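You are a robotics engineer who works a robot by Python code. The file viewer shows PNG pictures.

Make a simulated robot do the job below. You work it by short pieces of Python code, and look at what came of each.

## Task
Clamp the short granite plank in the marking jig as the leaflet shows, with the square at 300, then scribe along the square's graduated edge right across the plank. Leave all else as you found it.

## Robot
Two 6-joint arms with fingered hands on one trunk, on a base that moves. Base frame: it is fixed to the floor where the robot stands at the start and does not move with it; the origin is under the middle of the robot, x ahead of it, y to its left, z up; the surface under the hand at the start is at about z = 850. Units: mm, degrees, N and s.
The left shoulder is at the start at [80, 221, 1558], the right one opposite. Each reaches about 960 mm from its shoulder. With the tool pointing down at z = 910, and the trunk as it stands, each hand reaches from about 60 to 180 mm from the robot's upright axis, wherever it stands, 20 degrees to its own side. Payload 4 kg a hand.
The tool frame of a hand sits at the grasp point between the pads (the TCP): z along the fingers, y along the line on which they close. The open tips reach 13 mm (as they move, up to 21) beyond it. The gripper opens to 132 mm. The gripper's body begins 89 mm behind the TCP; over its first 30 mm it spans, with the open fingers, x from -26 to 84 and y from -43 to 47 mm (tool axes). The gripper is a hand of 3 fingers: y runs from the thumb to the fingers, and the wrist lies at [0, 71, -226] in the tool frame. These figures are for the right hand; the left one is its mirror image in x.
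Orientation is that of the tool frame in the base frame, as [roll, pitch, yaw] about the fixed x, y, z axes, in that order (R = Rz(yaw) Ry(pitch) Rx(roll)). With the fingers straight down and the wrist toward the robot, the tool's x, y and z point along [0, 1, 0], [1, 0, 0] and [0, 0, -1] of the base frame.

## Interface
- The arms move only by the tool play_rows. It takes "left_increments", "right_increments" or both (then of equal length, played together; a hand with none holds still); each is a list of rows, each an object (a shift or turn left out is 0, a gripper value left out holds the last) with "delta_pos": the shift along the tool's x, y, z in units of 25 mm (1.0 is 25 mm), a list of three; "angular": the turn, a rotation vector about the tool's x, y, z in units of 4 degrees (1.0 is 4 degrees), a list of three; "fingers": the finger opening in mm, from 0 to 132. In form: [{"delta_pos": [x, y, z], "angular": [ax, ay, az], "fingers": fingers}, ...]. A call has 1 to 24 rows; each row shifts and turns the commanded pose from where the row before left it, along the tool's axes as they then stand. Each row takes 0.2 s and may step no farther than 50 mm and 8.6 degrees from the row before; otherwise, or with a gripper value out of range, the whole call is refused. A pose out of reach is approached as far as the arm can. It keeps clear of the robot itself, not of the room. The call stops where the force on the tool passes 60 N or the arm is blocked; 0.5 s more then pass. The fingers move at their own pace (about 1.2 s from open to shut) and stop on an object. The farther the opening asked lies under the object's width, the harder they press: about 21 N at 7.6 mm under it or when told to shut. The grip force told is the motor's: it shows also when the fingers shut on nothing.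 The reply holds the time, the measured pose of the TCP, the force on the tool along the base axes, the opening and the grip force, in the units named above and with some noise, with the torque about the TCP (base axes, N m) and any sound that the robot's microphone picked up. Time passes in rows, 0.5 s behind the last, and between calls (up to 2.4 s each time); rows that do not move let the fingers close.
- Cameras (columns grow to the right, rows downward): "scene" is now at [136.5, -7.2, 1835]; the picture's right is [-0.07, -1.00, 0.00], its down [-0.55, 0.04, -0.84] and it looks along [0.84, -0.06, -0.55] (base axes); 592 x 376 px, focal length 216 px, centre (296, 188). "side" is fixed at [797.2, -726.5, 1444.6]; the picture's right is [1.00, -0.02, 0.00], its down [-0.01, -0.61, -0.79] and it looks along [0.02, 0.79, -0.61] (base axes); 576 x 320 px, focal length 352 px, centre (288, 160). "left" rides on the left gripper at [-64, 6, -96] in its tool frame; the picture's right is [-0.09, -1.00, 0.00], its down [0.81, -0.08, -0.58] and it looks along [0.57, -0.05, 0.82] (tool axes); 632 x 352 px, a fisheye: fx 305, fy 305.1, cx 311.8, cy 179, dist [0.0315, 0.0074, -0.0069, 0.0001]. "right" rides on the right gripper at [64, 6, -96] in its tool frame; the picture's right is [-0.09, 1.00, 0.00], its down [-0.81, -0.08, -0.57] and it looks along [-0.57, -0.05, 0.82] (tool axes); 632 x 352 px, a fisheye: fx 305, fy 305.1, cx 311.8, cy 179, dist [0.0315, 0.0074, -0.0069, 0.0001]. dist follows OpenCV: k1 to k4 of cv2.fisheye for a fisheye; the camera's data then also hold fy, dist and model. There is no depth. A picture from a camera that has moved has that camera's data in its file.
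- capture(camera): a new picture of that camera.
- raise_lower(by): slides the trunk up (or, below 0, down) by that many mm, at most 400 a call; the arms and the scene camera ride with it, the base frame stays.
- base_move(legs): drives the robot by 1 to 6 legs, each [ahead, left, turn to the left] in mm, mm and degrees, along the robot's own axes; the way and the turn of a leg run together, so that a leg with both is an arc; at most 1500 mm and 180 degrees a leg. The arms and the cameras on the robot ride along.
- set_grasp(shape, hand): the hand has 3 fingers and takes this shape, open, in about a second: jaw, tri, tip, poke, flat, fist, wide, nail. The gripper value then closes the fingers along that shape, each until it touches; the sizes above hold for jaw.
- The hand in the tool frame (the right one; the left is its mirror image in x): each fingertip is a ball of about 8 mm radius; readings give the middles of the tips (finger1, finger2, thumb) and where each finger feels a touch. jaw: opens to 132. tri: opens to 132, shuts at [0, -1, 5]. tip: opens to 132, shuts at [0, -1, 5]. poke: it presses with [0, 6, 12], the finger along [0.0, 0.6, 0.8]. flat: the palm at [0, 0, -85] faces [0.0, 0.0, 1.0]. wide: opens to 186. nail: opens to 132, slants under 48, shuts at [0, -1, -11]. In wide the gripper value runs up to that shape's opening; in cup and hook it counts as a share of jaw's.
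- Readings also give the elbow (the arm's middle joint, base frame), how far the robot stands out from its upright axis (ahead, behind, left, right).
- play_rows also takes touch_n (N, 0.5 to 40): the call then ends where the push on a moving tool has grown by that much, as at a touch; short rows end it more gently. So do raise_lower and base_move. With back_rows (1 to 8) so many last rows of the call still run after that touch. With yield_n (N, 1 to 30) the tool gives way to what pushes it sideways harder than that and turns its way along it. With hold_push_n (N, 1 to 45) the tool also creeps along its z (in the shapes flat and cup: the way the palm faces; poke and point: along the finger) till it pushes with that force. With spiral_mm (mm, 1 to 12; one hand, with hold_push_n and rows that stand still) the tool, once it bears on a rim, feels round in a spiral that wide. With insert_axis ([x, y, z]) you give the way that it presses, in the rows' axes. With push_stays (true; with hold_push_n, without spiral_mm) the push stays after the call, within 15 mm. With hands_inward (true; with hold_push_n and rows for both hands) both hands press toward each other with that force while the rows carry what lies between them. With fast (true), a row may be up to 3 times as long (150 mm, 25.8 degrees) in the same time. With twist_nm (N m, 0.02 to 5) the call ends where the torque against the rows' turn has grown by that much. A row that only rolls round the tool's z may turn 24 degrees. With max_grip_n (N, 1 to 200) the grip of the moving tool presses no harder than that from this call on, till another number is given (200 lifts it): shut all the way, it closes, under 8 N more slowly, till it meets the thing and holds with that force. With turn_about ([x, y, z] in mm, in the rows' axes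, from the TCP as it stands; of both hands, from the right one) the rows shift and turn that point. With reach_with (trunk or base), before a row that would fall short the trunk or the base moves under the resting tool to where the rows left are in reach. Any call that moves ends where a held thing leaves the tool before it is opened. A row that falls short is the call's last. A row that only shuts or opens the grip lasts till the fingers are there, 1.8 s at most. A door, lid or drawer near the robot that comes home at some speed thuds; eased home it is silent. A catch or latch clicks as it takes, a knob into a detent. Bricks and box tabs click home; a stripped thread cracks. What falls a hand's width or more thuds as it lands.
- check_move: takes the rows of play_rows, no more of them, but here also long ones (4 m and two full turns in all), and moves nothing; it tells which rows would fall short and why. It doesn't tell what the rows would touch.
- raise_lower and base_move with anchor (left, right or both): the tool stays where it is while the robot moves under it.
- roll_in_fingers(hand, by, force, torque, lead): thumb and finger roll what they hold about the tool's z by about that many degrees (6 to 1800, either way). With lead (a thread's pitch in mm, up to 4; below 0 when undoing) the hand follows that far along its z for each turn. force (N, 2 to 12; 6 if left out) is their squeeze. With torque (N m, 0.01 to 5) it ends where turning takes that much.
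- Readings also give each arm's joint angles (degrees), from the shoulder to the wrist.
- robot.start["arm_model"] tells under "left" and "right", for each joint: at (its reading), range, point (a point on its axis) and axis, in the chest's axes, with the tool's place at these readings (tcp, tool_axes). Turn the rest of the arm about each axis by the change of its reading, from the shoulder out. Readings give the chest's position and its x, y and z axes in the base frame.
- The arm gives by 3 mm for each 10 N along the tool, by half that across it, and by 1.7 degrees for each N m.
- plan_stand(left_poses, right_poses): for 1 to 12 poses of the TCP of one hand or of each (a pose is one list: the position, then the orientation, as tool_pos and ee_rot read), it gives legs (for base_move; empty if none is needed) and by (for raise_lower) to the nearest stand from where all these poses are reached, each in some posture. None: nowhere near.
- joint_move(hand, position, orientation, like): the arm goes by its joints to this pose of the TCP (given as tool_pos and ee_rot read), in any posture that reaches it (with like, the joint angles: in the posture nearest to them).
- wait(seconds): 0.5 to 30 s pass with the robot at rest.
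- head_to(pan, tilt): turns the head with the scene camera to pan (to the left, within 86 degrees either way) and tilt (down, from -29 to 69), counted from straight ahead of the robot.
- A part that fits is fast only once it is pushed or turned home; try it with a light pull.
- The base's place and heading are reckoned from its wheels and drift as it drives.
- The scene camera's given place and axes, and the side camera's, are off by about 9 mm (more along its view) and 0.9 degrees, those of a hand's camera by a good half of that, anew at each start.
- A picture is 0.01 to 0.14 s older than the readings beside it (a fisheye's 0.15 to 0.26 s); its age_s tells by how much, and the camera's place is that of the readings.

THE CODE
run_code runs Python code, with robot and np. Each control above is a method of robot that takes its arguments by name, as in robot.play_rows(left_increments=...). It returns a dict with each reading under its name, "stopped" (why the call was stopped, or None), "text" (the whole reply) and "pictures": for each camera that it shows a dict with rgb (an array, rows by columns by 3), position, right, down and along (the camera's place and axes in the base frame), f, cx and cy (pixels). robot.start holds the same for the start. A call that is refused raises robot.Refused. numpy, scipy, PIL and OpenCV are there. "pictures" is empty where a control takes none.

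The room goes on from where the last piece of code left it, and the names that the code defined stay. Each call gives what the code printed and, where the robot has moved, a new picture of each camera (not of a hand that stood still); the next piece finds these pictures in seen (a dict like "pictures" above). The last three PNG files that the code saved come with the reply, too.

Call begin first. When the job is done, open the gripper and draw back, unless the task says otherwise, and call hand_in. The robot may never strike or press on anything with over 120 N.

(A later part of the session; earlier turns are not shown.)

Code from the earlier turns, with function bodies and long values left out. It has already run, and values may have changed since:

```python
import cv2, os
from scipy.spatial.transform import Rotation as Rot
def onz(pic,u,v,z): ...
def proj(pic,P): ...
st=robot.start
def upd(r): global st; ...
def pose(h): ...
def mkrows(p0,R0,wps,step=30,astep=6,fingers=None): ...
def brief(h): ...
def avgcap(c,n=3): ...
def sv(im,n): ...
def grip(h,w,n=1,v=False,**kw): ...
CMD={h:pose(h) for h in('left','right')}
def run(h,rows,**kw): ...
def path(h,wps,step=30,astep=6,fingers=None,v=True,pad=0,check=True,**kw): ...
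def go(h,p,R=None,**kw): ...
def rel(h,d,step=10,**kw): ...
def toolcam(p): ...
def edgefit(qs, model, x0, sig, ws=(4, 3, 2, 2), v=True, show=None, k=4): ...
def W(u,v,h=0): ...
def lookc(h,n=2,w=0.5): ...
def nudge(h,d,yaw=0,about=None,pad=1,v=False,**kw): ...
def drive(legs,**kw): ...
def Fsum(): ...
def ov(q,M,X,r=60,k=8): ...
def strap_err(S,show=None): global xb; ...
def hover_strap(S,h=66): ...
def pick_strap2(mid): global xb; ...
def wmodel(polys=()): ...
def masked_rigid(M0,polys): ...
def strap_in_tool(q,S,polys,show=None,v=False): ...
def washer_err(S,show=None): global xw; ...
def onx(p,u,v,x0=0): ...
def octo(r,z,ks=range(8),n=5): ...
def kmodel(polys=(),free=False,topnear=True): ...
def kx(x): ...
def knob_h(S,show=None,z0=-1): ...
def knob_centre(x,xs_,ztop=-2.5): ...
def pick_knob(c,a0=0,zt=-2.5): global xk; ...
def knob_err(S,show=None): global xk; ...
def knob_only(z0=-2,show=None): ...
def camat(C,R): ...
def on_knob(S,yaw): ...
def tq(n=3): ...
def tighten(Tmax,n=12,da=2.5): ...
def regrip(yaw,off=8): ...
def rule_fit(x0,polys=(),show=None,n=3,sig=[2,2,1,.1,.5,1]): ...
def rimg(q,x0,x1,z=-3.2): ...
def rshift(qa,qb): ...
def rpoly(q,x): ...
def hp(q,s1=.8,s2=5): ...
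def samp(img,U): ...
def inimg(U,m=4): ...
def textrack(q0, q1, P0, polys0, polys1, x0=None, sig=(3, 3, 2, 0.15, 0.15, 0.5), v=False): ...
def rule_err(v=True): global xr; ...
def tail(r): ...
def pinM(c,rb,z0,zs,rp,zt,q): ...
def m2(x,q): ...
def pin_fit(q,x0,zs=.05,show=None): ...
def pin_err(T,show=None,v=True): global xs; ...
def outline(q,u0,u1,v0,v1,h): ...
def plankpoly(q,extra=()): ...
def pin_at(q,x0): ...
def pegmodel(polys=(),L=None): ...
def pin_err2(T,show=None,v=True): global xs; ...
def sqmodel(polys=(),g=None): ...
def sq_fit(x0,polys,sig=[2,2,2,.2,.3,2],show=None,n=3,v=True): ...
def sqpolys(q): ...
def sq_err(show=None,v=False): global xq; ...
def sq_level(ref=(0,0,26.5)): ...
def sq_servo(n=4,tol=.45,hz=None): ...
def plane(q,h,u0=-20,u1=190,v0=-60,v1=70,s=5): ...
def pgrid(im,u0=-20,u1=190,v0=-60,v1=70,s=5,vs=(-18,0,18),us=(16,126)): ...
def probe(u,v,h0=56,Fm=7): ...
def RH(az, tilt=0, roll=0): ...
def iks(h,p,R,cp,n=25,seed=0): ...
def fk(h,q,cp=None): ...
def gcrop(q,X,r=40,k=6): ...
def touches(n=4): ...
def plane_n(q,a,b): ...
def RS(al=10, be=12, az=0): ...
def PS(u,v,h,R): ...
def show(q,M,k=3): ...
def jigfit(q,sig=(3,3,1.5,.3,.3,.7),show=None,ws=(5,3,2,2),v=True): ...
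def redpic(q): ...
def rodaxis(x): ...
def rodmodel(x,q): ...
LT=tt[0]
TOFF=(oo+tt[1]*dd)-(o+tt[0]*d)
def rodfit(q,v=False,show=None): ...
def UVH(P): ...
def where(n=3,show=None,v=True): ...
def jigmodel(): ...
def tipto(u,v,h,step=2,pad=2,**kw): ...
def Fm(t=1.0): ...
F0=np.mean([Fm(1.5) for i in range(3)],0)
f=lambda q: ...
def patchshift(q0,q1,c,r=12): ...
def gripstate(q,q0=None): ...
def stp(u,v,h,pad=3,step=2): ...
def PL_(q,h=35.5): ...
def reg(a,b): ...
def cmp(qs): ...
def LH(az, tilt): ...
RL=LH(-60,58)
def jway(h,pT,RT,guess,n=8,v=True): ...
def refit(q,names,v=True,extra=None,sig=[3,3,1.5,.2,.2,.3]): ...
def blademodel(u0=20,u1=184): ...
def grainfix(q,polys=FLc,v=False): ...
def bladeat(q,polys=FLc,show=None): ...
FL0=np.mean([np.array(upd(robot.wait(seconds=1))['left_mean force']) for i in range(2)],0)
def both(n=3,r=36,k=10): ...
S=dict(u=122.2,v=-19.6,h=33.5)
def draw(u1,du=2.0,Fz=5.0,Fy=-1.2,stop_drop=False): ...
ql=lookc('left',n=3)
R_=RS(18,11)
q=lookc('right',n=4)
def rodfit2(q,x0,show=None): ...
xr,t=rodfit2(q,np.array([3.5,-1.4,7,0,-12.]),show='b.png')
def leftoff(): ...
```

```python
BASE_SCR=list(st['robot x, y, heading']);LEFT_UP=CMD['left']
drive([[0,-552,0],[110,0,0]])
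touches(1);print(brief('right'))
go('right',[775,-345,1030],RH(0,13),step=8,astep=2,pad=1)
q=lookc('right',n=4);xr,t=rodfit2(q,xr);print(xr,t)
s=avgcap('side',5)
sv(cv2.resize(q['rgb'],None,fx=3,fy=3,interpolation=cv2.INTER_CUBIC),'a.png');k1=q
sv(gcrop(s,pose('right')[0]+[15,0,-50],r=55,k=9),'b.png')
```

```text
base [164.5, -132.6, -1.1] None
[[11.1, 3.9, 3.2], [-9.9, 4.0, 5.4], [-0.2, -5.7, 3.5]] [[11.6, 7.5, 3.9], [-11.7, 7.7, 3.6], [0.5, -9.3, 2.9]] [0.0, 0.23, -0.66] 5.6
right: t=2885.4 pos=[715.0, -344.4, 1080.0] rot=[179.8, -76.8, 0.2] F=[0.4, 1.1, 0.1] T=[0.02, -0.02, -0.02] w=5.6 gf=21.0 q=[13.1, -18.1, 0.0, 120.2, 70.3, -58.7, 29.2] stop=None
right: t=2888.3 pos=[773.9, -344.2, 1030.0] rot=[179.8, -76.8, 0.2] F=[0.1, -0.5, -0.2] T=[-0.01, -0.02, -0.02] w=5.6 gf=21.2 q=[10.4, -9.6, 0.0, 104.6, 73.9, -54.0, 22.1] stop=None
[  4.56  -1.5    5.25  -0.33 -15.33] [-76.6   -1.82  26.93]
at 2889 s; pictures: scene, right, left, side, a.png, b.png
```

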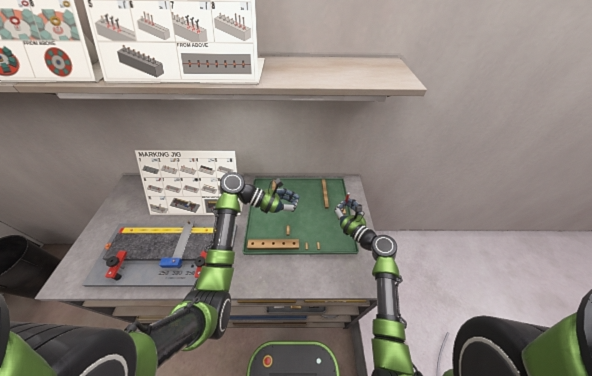

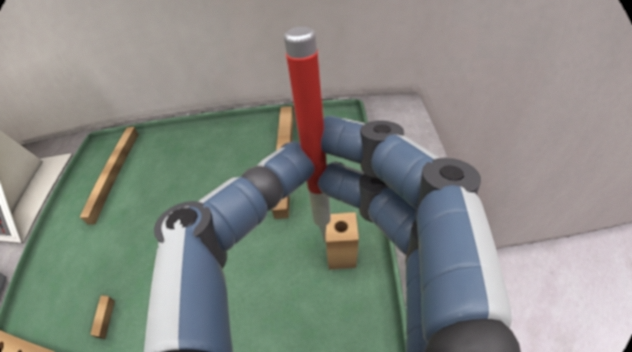

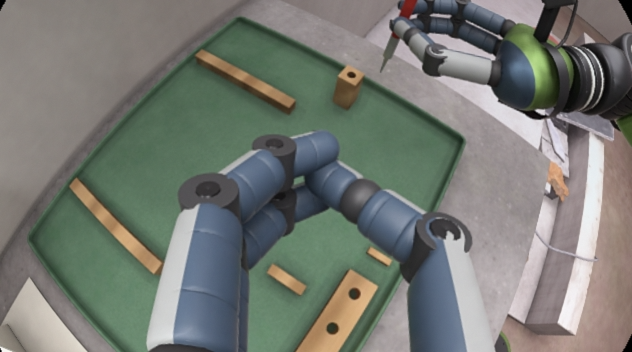

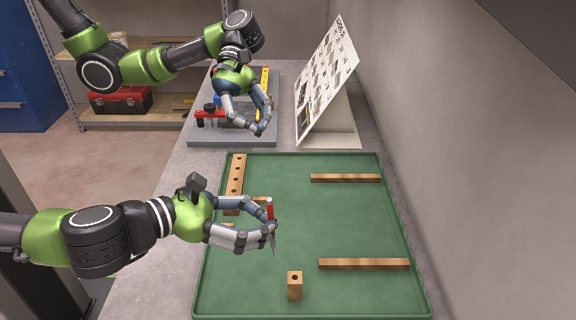

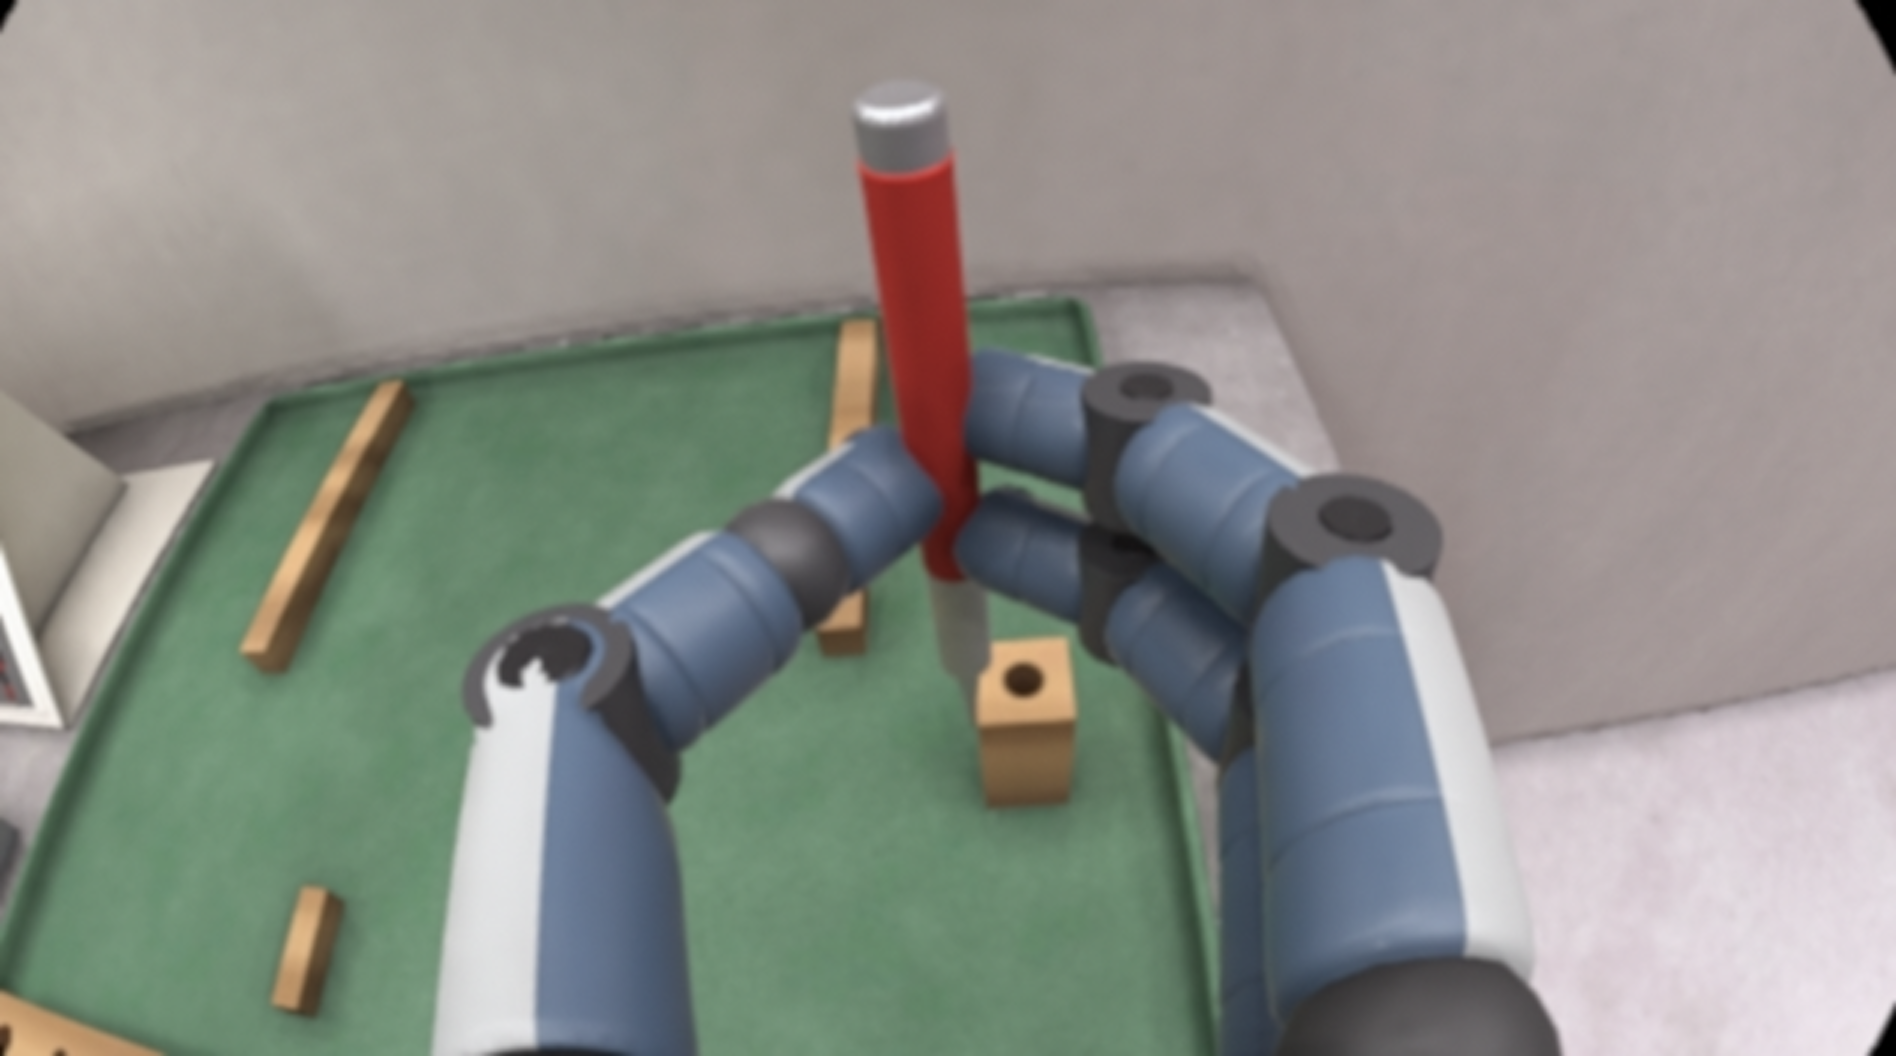

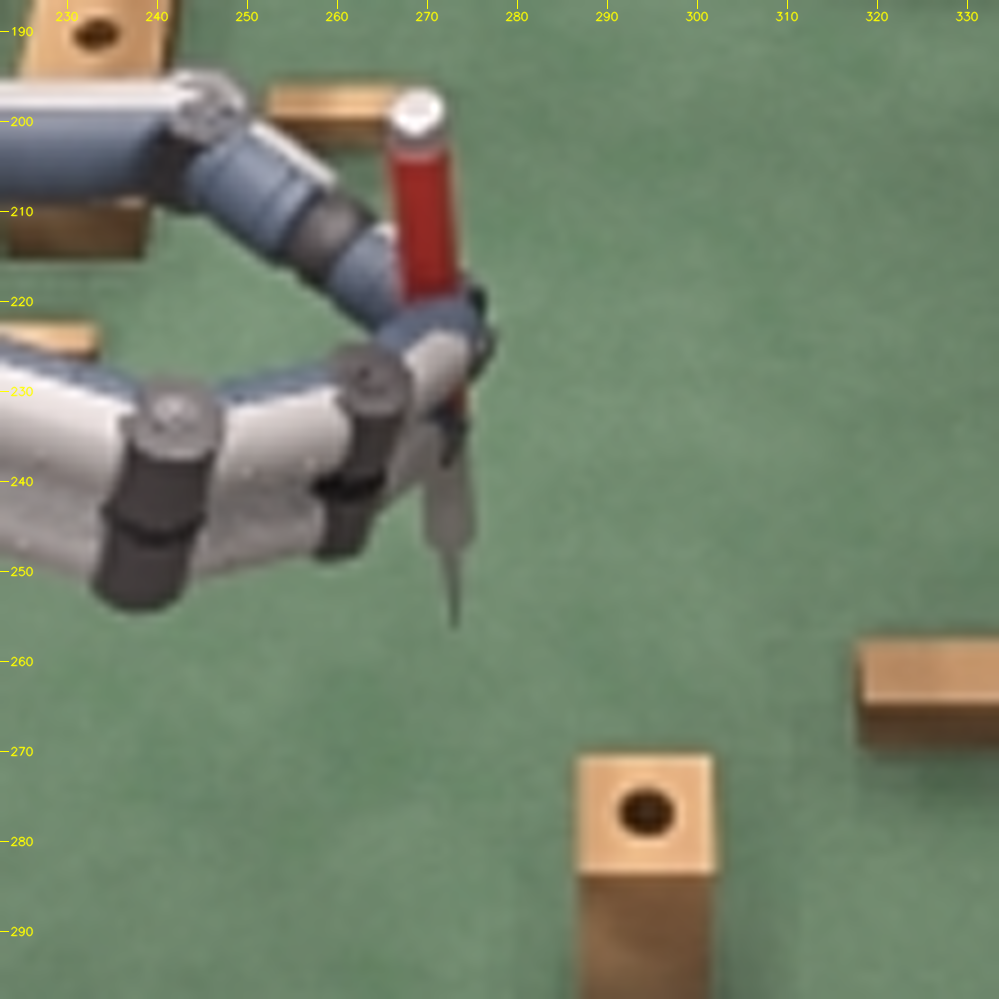

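```python
HOLE=onz(k1,341,226.3,910.4);print(HOLE)
n1=plane_n(k1,(299.8,33),(324.2,243));n2=plane_n(s,(269,198.7),(273.1,256.3))
ax=np.cross(n1,n2);ax/=np.linalg.norm(ax);ax*=-np.sign(ax[2]);at=k1['tR'].T@ax;print('axis',ax,at,np.degrees(np.arctan2(at[2],-at[0])))
c0=np.array([0,-1.4,7.0]);TIP2=c0+at*80.3;print(TIP2,proj(toolcam(k1),TIP2))
# orientation that stands the rod upright
w=np.cross(ax,[0,0,-1.]);Rin=Rot.from_rotvec(w).as_matrix()@k1['tR']
go('right',HOLE+[0,0,12]-Rin@TIP2,Rin,step=6,astep=2,pad=1)
k2=lookc('right',n=3);s=avgcap('side',5)
sv(np.hstack([gcrop(k2,HOLE+[0,0,15],r=45,k=10),gcrop(s,HOLE+[0,0,35],r=45,k=10)]),'a.png')
```

```text
[ 819.28 -356.81  910.4 ]
axis [ 0.02 -0.   -1.  ] [-0.97  0.    0.25] 14.215463097744038
[-77.84  -1.3   26.72] [324.37 243.95]
right: t=2890.9 pos=[811.2, -358.4, 1004.7] rot=[179.8, -75.9, 0.3] F=[-0.7, -0.4, -0.3] T=[0.0, 0.04, 0.0] w=5.6 gf=21.2 q=[11.4, -3.2, 0.0, 94.8, 75.6, -54.3, 18.9] stop=None
at 2891 s; pictures: scene, right, side, a.png
```

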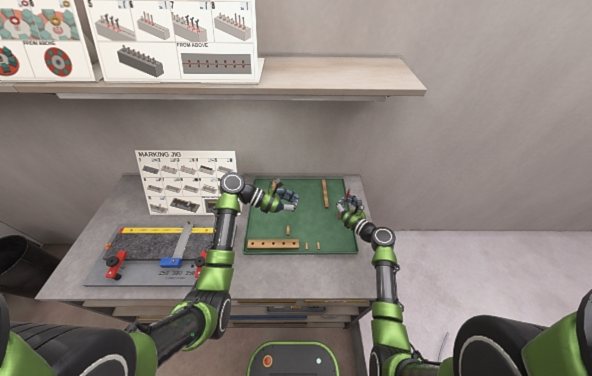

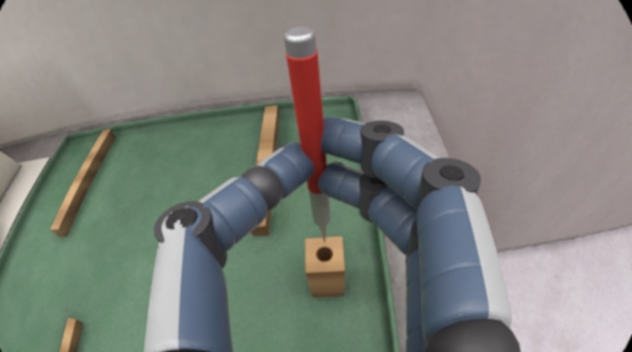

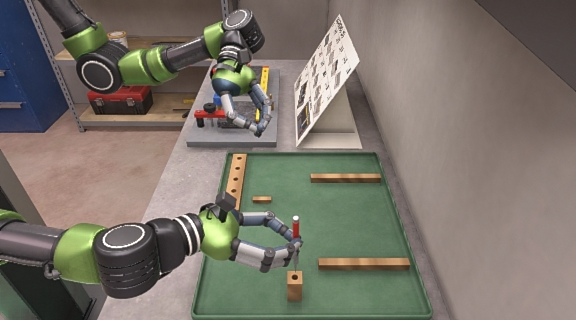

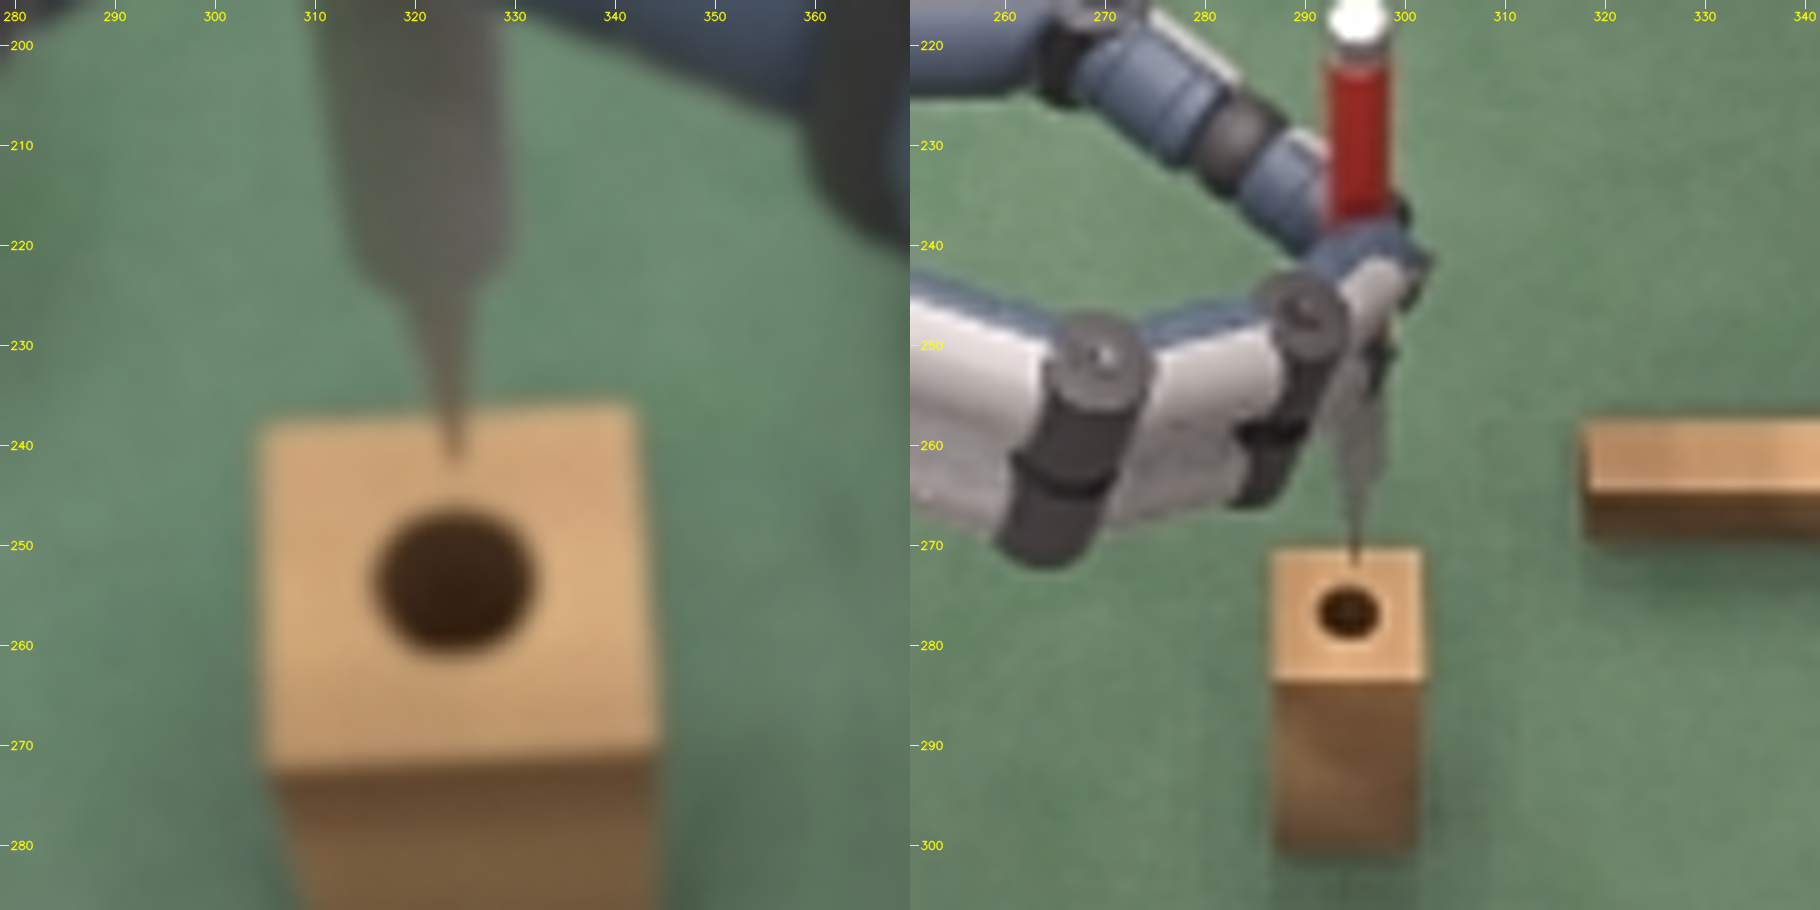

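```python
nudge('right',[-1,0.6,0])
rel('right',[0,0,-32],step=3,touch_n=2,pad=1)
k3=lookc('right',n=3);s=avgcap('side',5)
sv(np.hstack([gcrop(k3,HOLE+[0,0,10],r=40,k=11),gcrop(s,HOLE+[0,0,20],r=40,k=11)]),'a.png')
```

```text
right: t=2894.6 pos=[812.2, -357.5, 971.8] rot=[179.8, -75.9, 0.3] F=[-0.7, -0.9, -0.2] T=[0.03, -0.02, 0.01] w=5.5 gf=21.3 q=[11.3, -2.6, 0.0, 88.8, 79.5, -53.0, 12.4] stop=None
at 2895 s; pictures: scene, right, side, a.png
```

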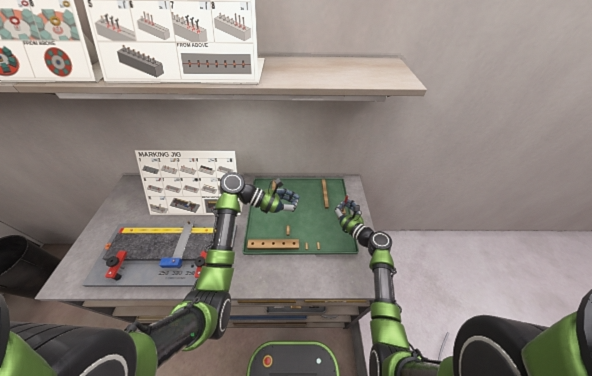

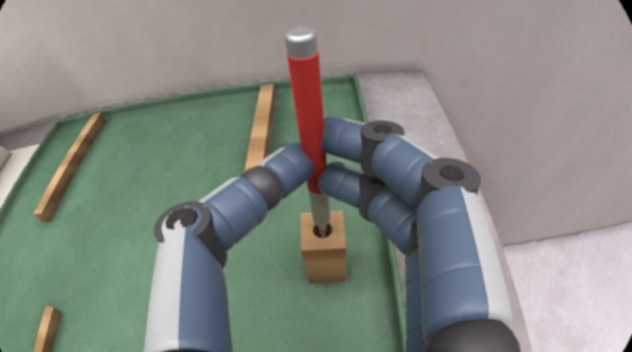

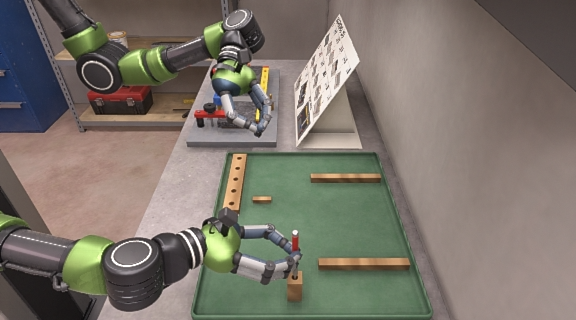

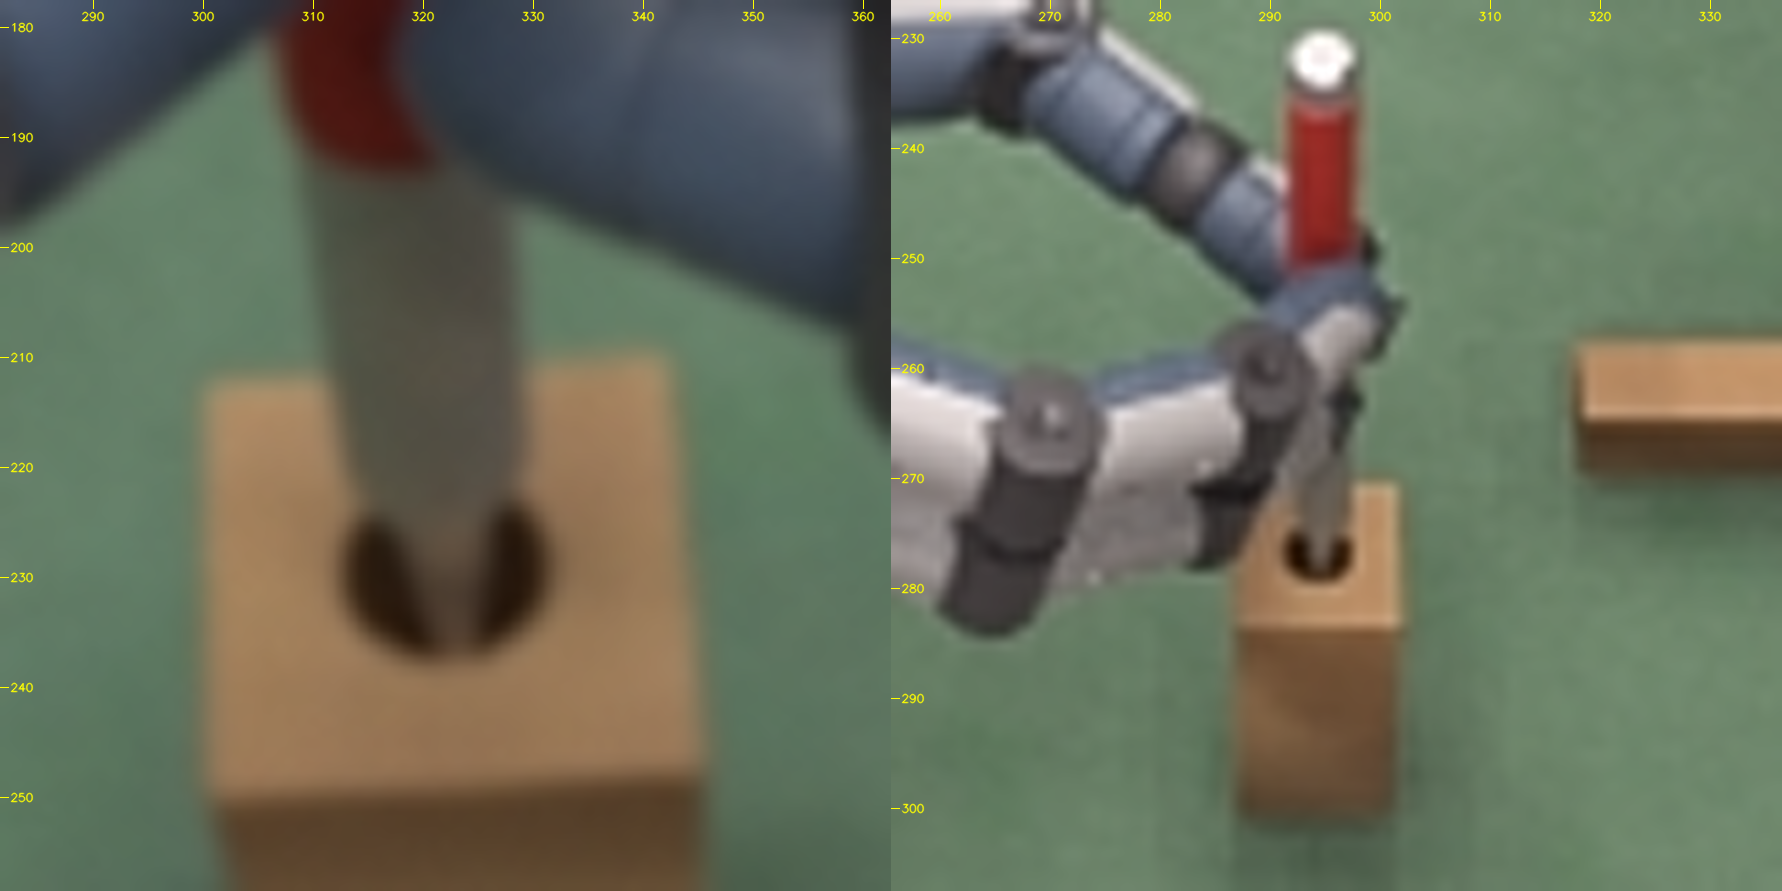

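```python
rel('right',[0,0,-29],step=1.5,touch_n=2.5,pad=2)
if not st['stopped']:
    for i in range(9):
        nudge('right',[0,0,-0.8],pad=3,check=False);F=np.array(st['right_mean force'])-F0;print(pose('right')[0],F)
        if F[2]>0.8:break
k4=lookc('right',n=2);touches(1)
```

```text
right: t=2899.6 pos=[811.7, -357.2, 943.6] rot=[179.8, -75.9, 0.2] F=[-0.4, 0.2, -1.1] T=[0.02, 0.04, -0.02] w=5.5 gf=20.7 q=[11.3, -1.4, 0.0, 82.6, 83.2, -52.3, 6.2] stop=None
[ 812.1 -357.4  942.6] [-0.21 -0.18 -0.14]
[ 812.7 -357.3  942.8] [-0.32 -0.12  0.34]
[ 812.3 -357.5  940.8] [-0.66 -0.87 -0.04]
[ 810.1 -357.6  940.4] [-0.2  -0.53  0.18]
[ 811.  -357.3  939.7] [-0.07 -0.51 -0.11]
[ 812.2 -358.2  939.1] [-0.54 -0.25 -0.41]
[ 811.2 -357.6  937.4] [-0.5   0.24 -0.14]
[ 810.3 -357.8  937. ] [ 0.07 -0.12  0.65]
[ 810.2 -357.9  936.9] [-0.27 -0.21  2.52]
[[10.9, 5.0, 2.4], [-11.2, 4.4, 4.8], [0.0, -4.9, 4.2]] [[11.6, 7.5, 3.9], [-11.6, 7.1, 3.6], [0.5, -9.3, 2.9]] [-0.18, -0.04, 2.82] 5.4
at 2909 s; pictures: scene, right, side
```

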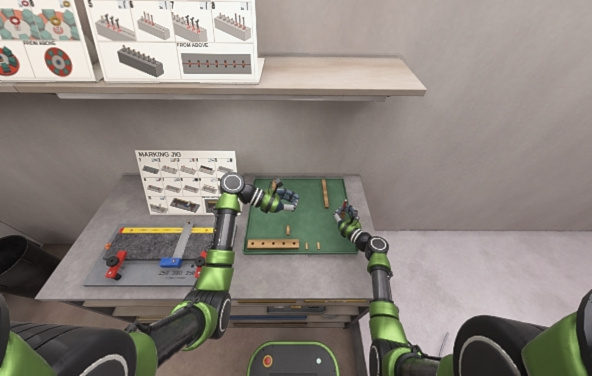

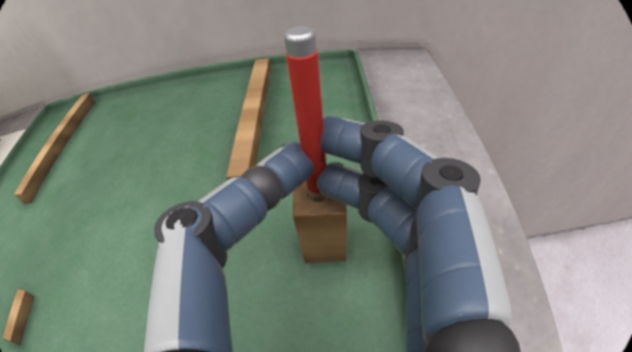

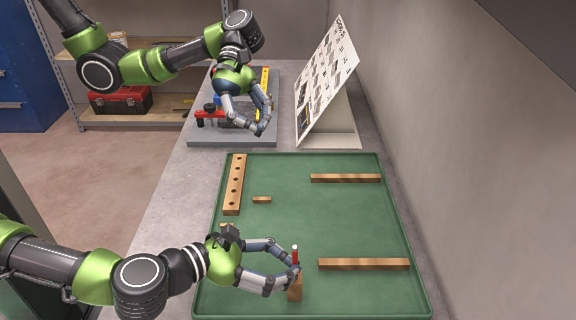

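```python
nudge('right',[0,0,0.8],pad=1,check=False)
grip('right',26,n=3)
Rg=RH(0,1.5)
go('right',[815.0,-357.3,935.5],Rg,step=2,astep=2,pad=2)
k5=lookc('right',n=3);s=avgcap('side',4)
print(rodfit(k5))
grip('right',0,n=4,v=True,max_grip_n=5);touches()
k6=lookc('right',n=3);print(rodfit(k6))
sv(np.hstack([gcrop(k6,pose('right')[0]+[4,0,-5],r=55,k=8),gcrop(s,HOLE+[0,0,30],r=55,k=8)]),'a.png')
```

```text
right: t=2912.9 pos=[814.6, -359.3, 934.5] rot=[171.8, -88.7, 8.1] F=[0.1, 0.5, -0.4] T=[-0.01, -0.02, 0.01] w=24.3 gf=0.0 q=[11.5, 1.4, 0.0, 69.2, 103.2, -54.5, -22.6] stop=None
(array([ 5.06, -2.6 ,  4.23,  0.06, -1.17]), array([-78.94,  -3.48,   5.9 ]))
right: t=2914.9 pos=[814.5, -359.0, 934.4] rot=[173.4, -88.6, 6.6] F=[0.4, 0.5, -0.6] T=[0.01, -0.02, -0.01] w=3.8 gf=5.5 q=[11.5, 1.4, 0.0, 69.2, 103.2, -54.5, -22.6] stop=None [[12.5, 11.7, 6.0], [-11.6, 10.8, 5.3], [1.1, -9.3, 4.3]]
[[12.2, 5.8, 3.0], [-10.8, 5.2, 4.0], [0.1, -4.2, 2.8]] [[12.5, 11.7, 6.0], [-11.6, 10.8, 5.3], [1.1, -9.3, 4.3]] [0.54, 0.67, -0.09] 3.8
(array([ 5.23,  0.09,  3.33,  2.52, -1.72]), array([-78.67,  -4.38,   5.8 ]))
at 2917 s; pictures: scene, right, side, a.png
```

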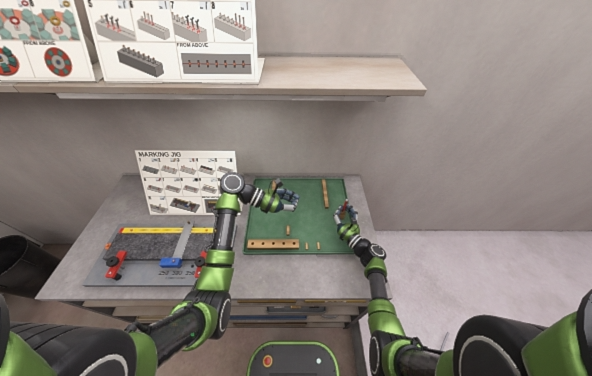

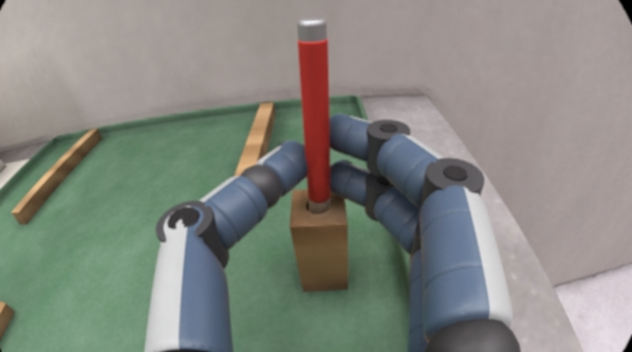

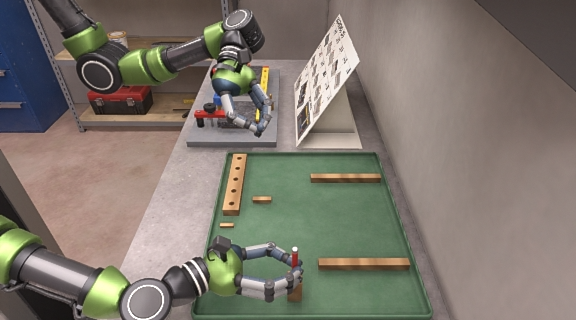

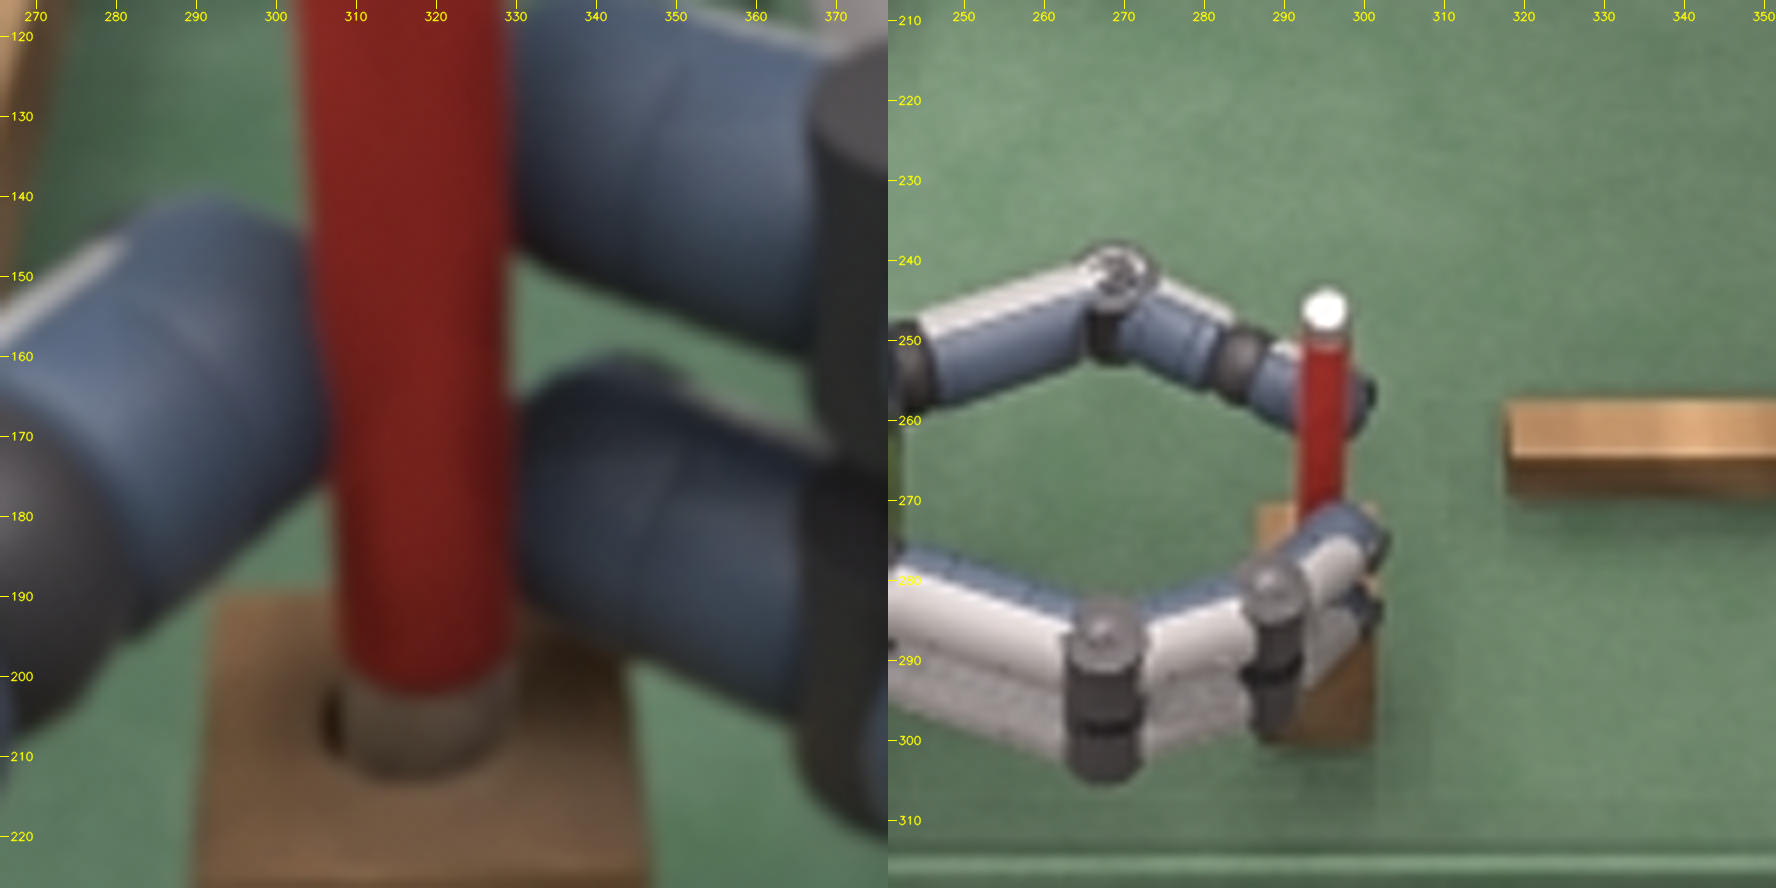

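```python
grip('right',22,n=3)
nudge('right',[-0.4,2.4,0],pad=2,check=False)
k5=lookc('right',n=3);print(rodfit(k5),pose('right')[0])
grip('right',0,n=4,v=True,max_grip_n=5);touches(3)
k6=lookc('right',n=3);print(rodfit(k6))
grip('right',0,n=5,v=True,max_grip_n=35);touches(3)
k7=lookc('right',n=3);print(rodfit(k7))
```

```text
(array([ 5.03,  0.55,  3.88,  0.08, -1.06]), array([-78.97,  -0.35,   5.39])) [ 814.5 -355.1  935.4]
right: t=2922.0 pos=[814.6, -355.1, 935.5] rot=[173.4, -88.6, 6.6] F=[-0.8, 0.1, 0.2] T=[-0.02, 0.0, -0.02] w=4.8 gf=4.8 q=[11.0, 1.3, 0.0, 69.4, 103.3, -54.0, -22.6] stop=None [[11.9, 11.5, 5.3], [-11.9, 10.6, 4.5], [0.0, -10.1, 4.7]]
[[11.1, 4.6, 2.6], [-12.0, 5.0, 3.2], [-0.1, -3.6, 1.7]] [[11.9, 11.5, 5.3], [-11.9, 10.6, 4.5], [0.0, -10.1, 4.7]] [0.0, -0.17, -0.23] 4.8
(array([ 5.03, -0.53,  2.63, -1.34, -2.06]), array([-78.91,   0.65,   5.6 ]))
right: t=2925.2 pos=[816.2, -354.8, 935.4] rot=[173.4, -88.6, 6.6] F=[-0.6, 0.3, 0.3] T=[-0.04, 0.0, -0.01] w=1.0 gf=21.0 q=[10.9, 1.4, 0.0, 69.2, 103.5, -54.0, -22.8] stop=None [[11.4, 3.7, 3.1], [-11.6, 4.6, 3.2], [0.0, 0.6, 0.0]]
[None, None, None] [[[11.4, 3.7, 3.1], [-11.6, 4.6, 3.2], [0.0, 0.6, 0.0]], [[12.2, 3.0, 3.1], [-11.6, 4.6, 3.2], [0.0, 0.6, 0.0]], [[12.2, 3.0, 3.1], [-11.6, 4.6, 3.2], [0.0, 0.6, 0.0]]]
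(array([ 3.46,  0.55,  5.94, -7.92, -2.87]), array([-79.67,  11.26,  10.06]))
at 2927 s; pictures: scene, right, side
```

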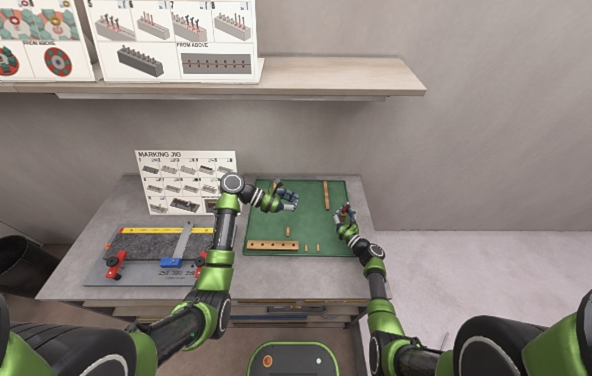

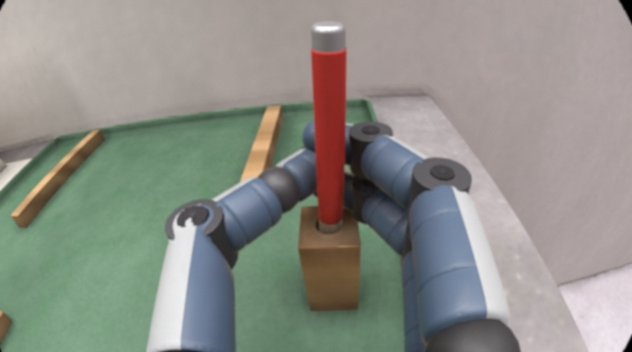

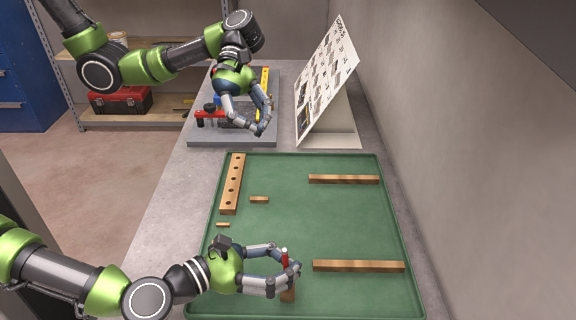

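```python
grip('right',30,n=3,max_grip_n=200);print(brief('right'))
rel('right',[-13,0,0],step=2,touch_n=3,pad=2)
k8=lookc('right',n=4);s=avgcap('side',4)
xr,t=rodfit2(k8,np.array([5,0,4,0,-1.]),show='b.png');print(xr,t)
sv(np.hstack([gcrop(k8,pose('right')[0]+[4,0,-15],r=55,k=8),gcrop(s,HOLE+[0,0,30],r=55,k=8)]),'a.png')
```

```text
right: t=2928.7 pos=[815.8, -354.6, 935.4] rot=[173.4, -88.6, 6.6] F=[1.1, 0.0, -0.3] T=[0.04, 0.02, -0.01] w=28.4 gf=0.1 q=[10.9, 1.3, 0.0, 69.2, 103.5, -54.0, -22.8] stop=None
right: t=2930.7 pos=[800.4, -356.2, 935.8] rot=[173.4, -88.6, 6.6] F=[0.9, -0.6, 0.9] T=[0.02, -0.02, -0.01] w=28.4 gf=0.0 q=[11.5, -1.0, 0.0, 71.9, 102.9, -54.4, -22.1] stop=None
[ 5.23  1.54  5.34  0.09 -1.86] [-78.74   0.63   8.02]
at 2931 s; pictures: scene, right, side, b.png, a.png
```

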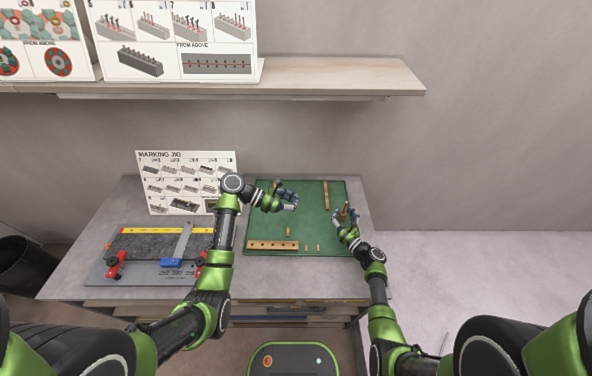

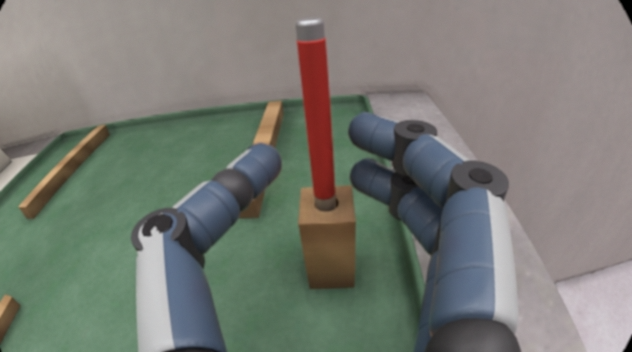

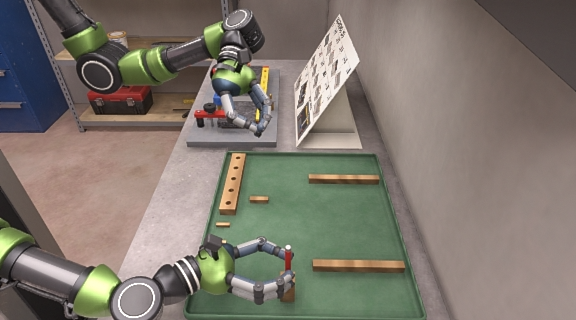

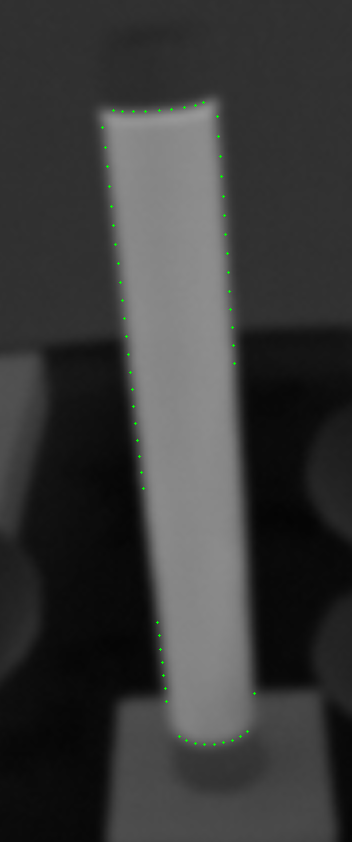

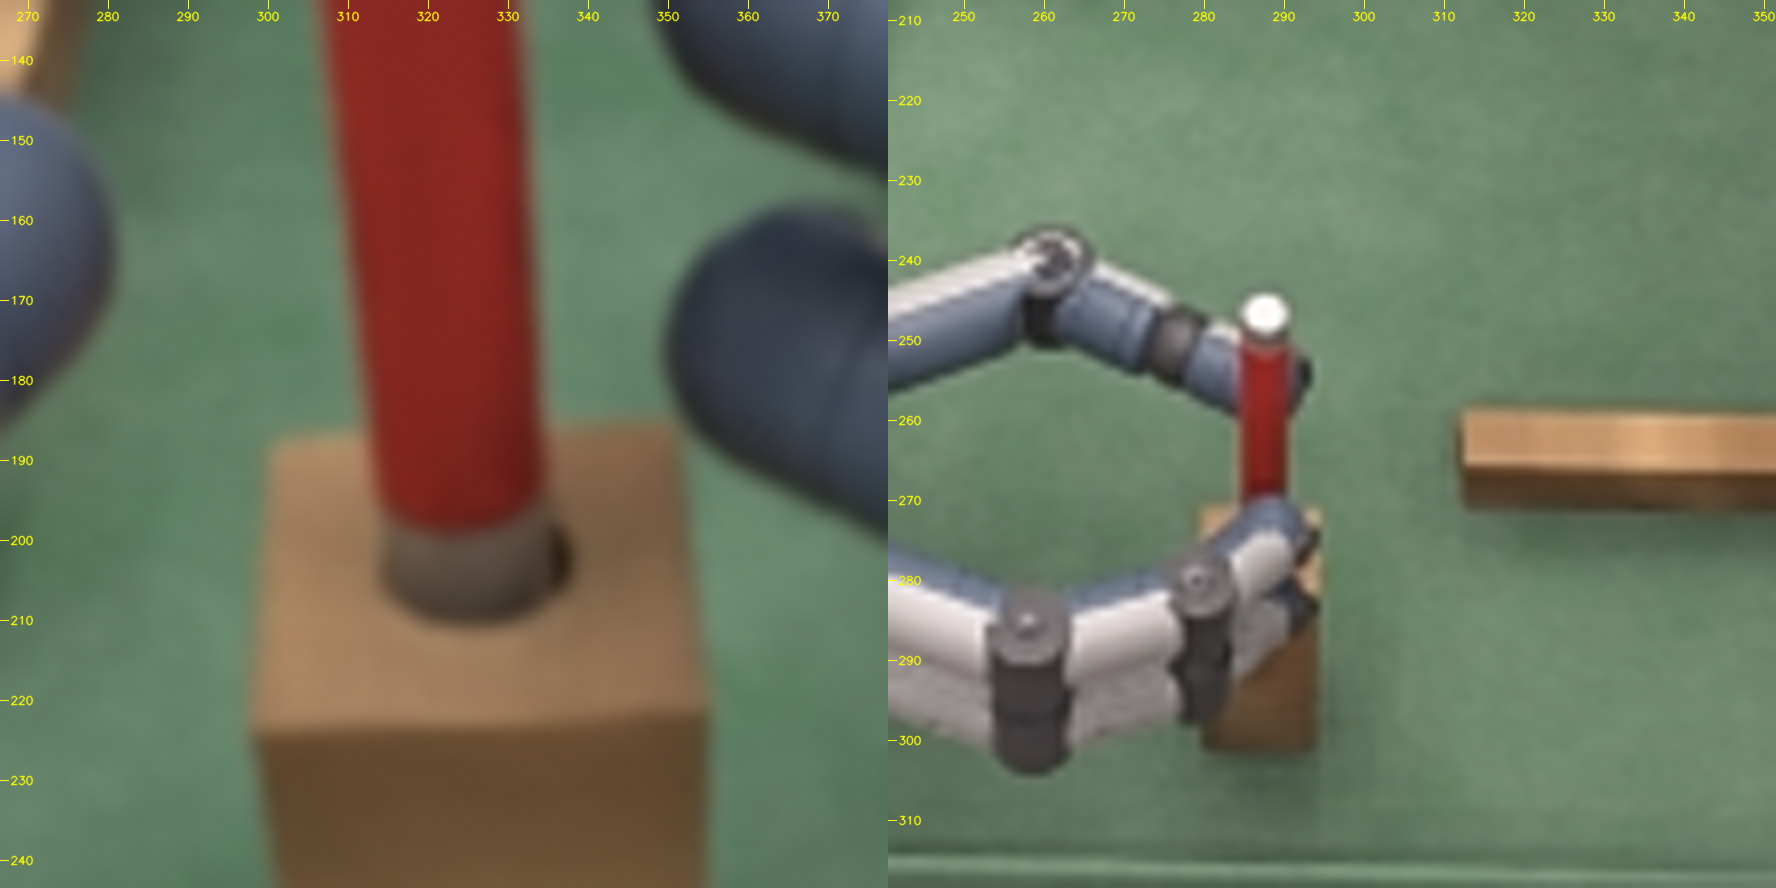

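```python
nudge('right',[0.6,-2.0,0],pad=2,check=False)
k5=lookc('right',n=3);xr,t=rodfit2(k5,xr);print(xr,t,pose('right')[0])
if abs(xr[1]+.4)<1.2 and 4.5<xr[2]<5.9:
    grip('right',0,n=4,max_grip_n=5);touches(3)
    k6=lookc('right',n=3);print(rodfit2(k6,xr))
```

```text
[ 4.6  -0.59  5.12  0.08 -1.27] [-79.4   -1.49   6.94] [ 801.6 -358.6  936. ]
[[12.1, 6.7, 4.2], [-11.1, 5.9, 5.3], [0.3, -2.8, 4.5]] [[11.8, 13.6, 4.8], [-12.1, 13.1, 6.5], [0.4, -10.7, 3.8]] [0.08, -0.36, -0.15] 5.3
(array([ 4.81,  0.72,  4.57,  1.17, -1.68]), array([-79.16,  -1.78,   6.99]))
at 2936 s; pictures: scene, right, side
```

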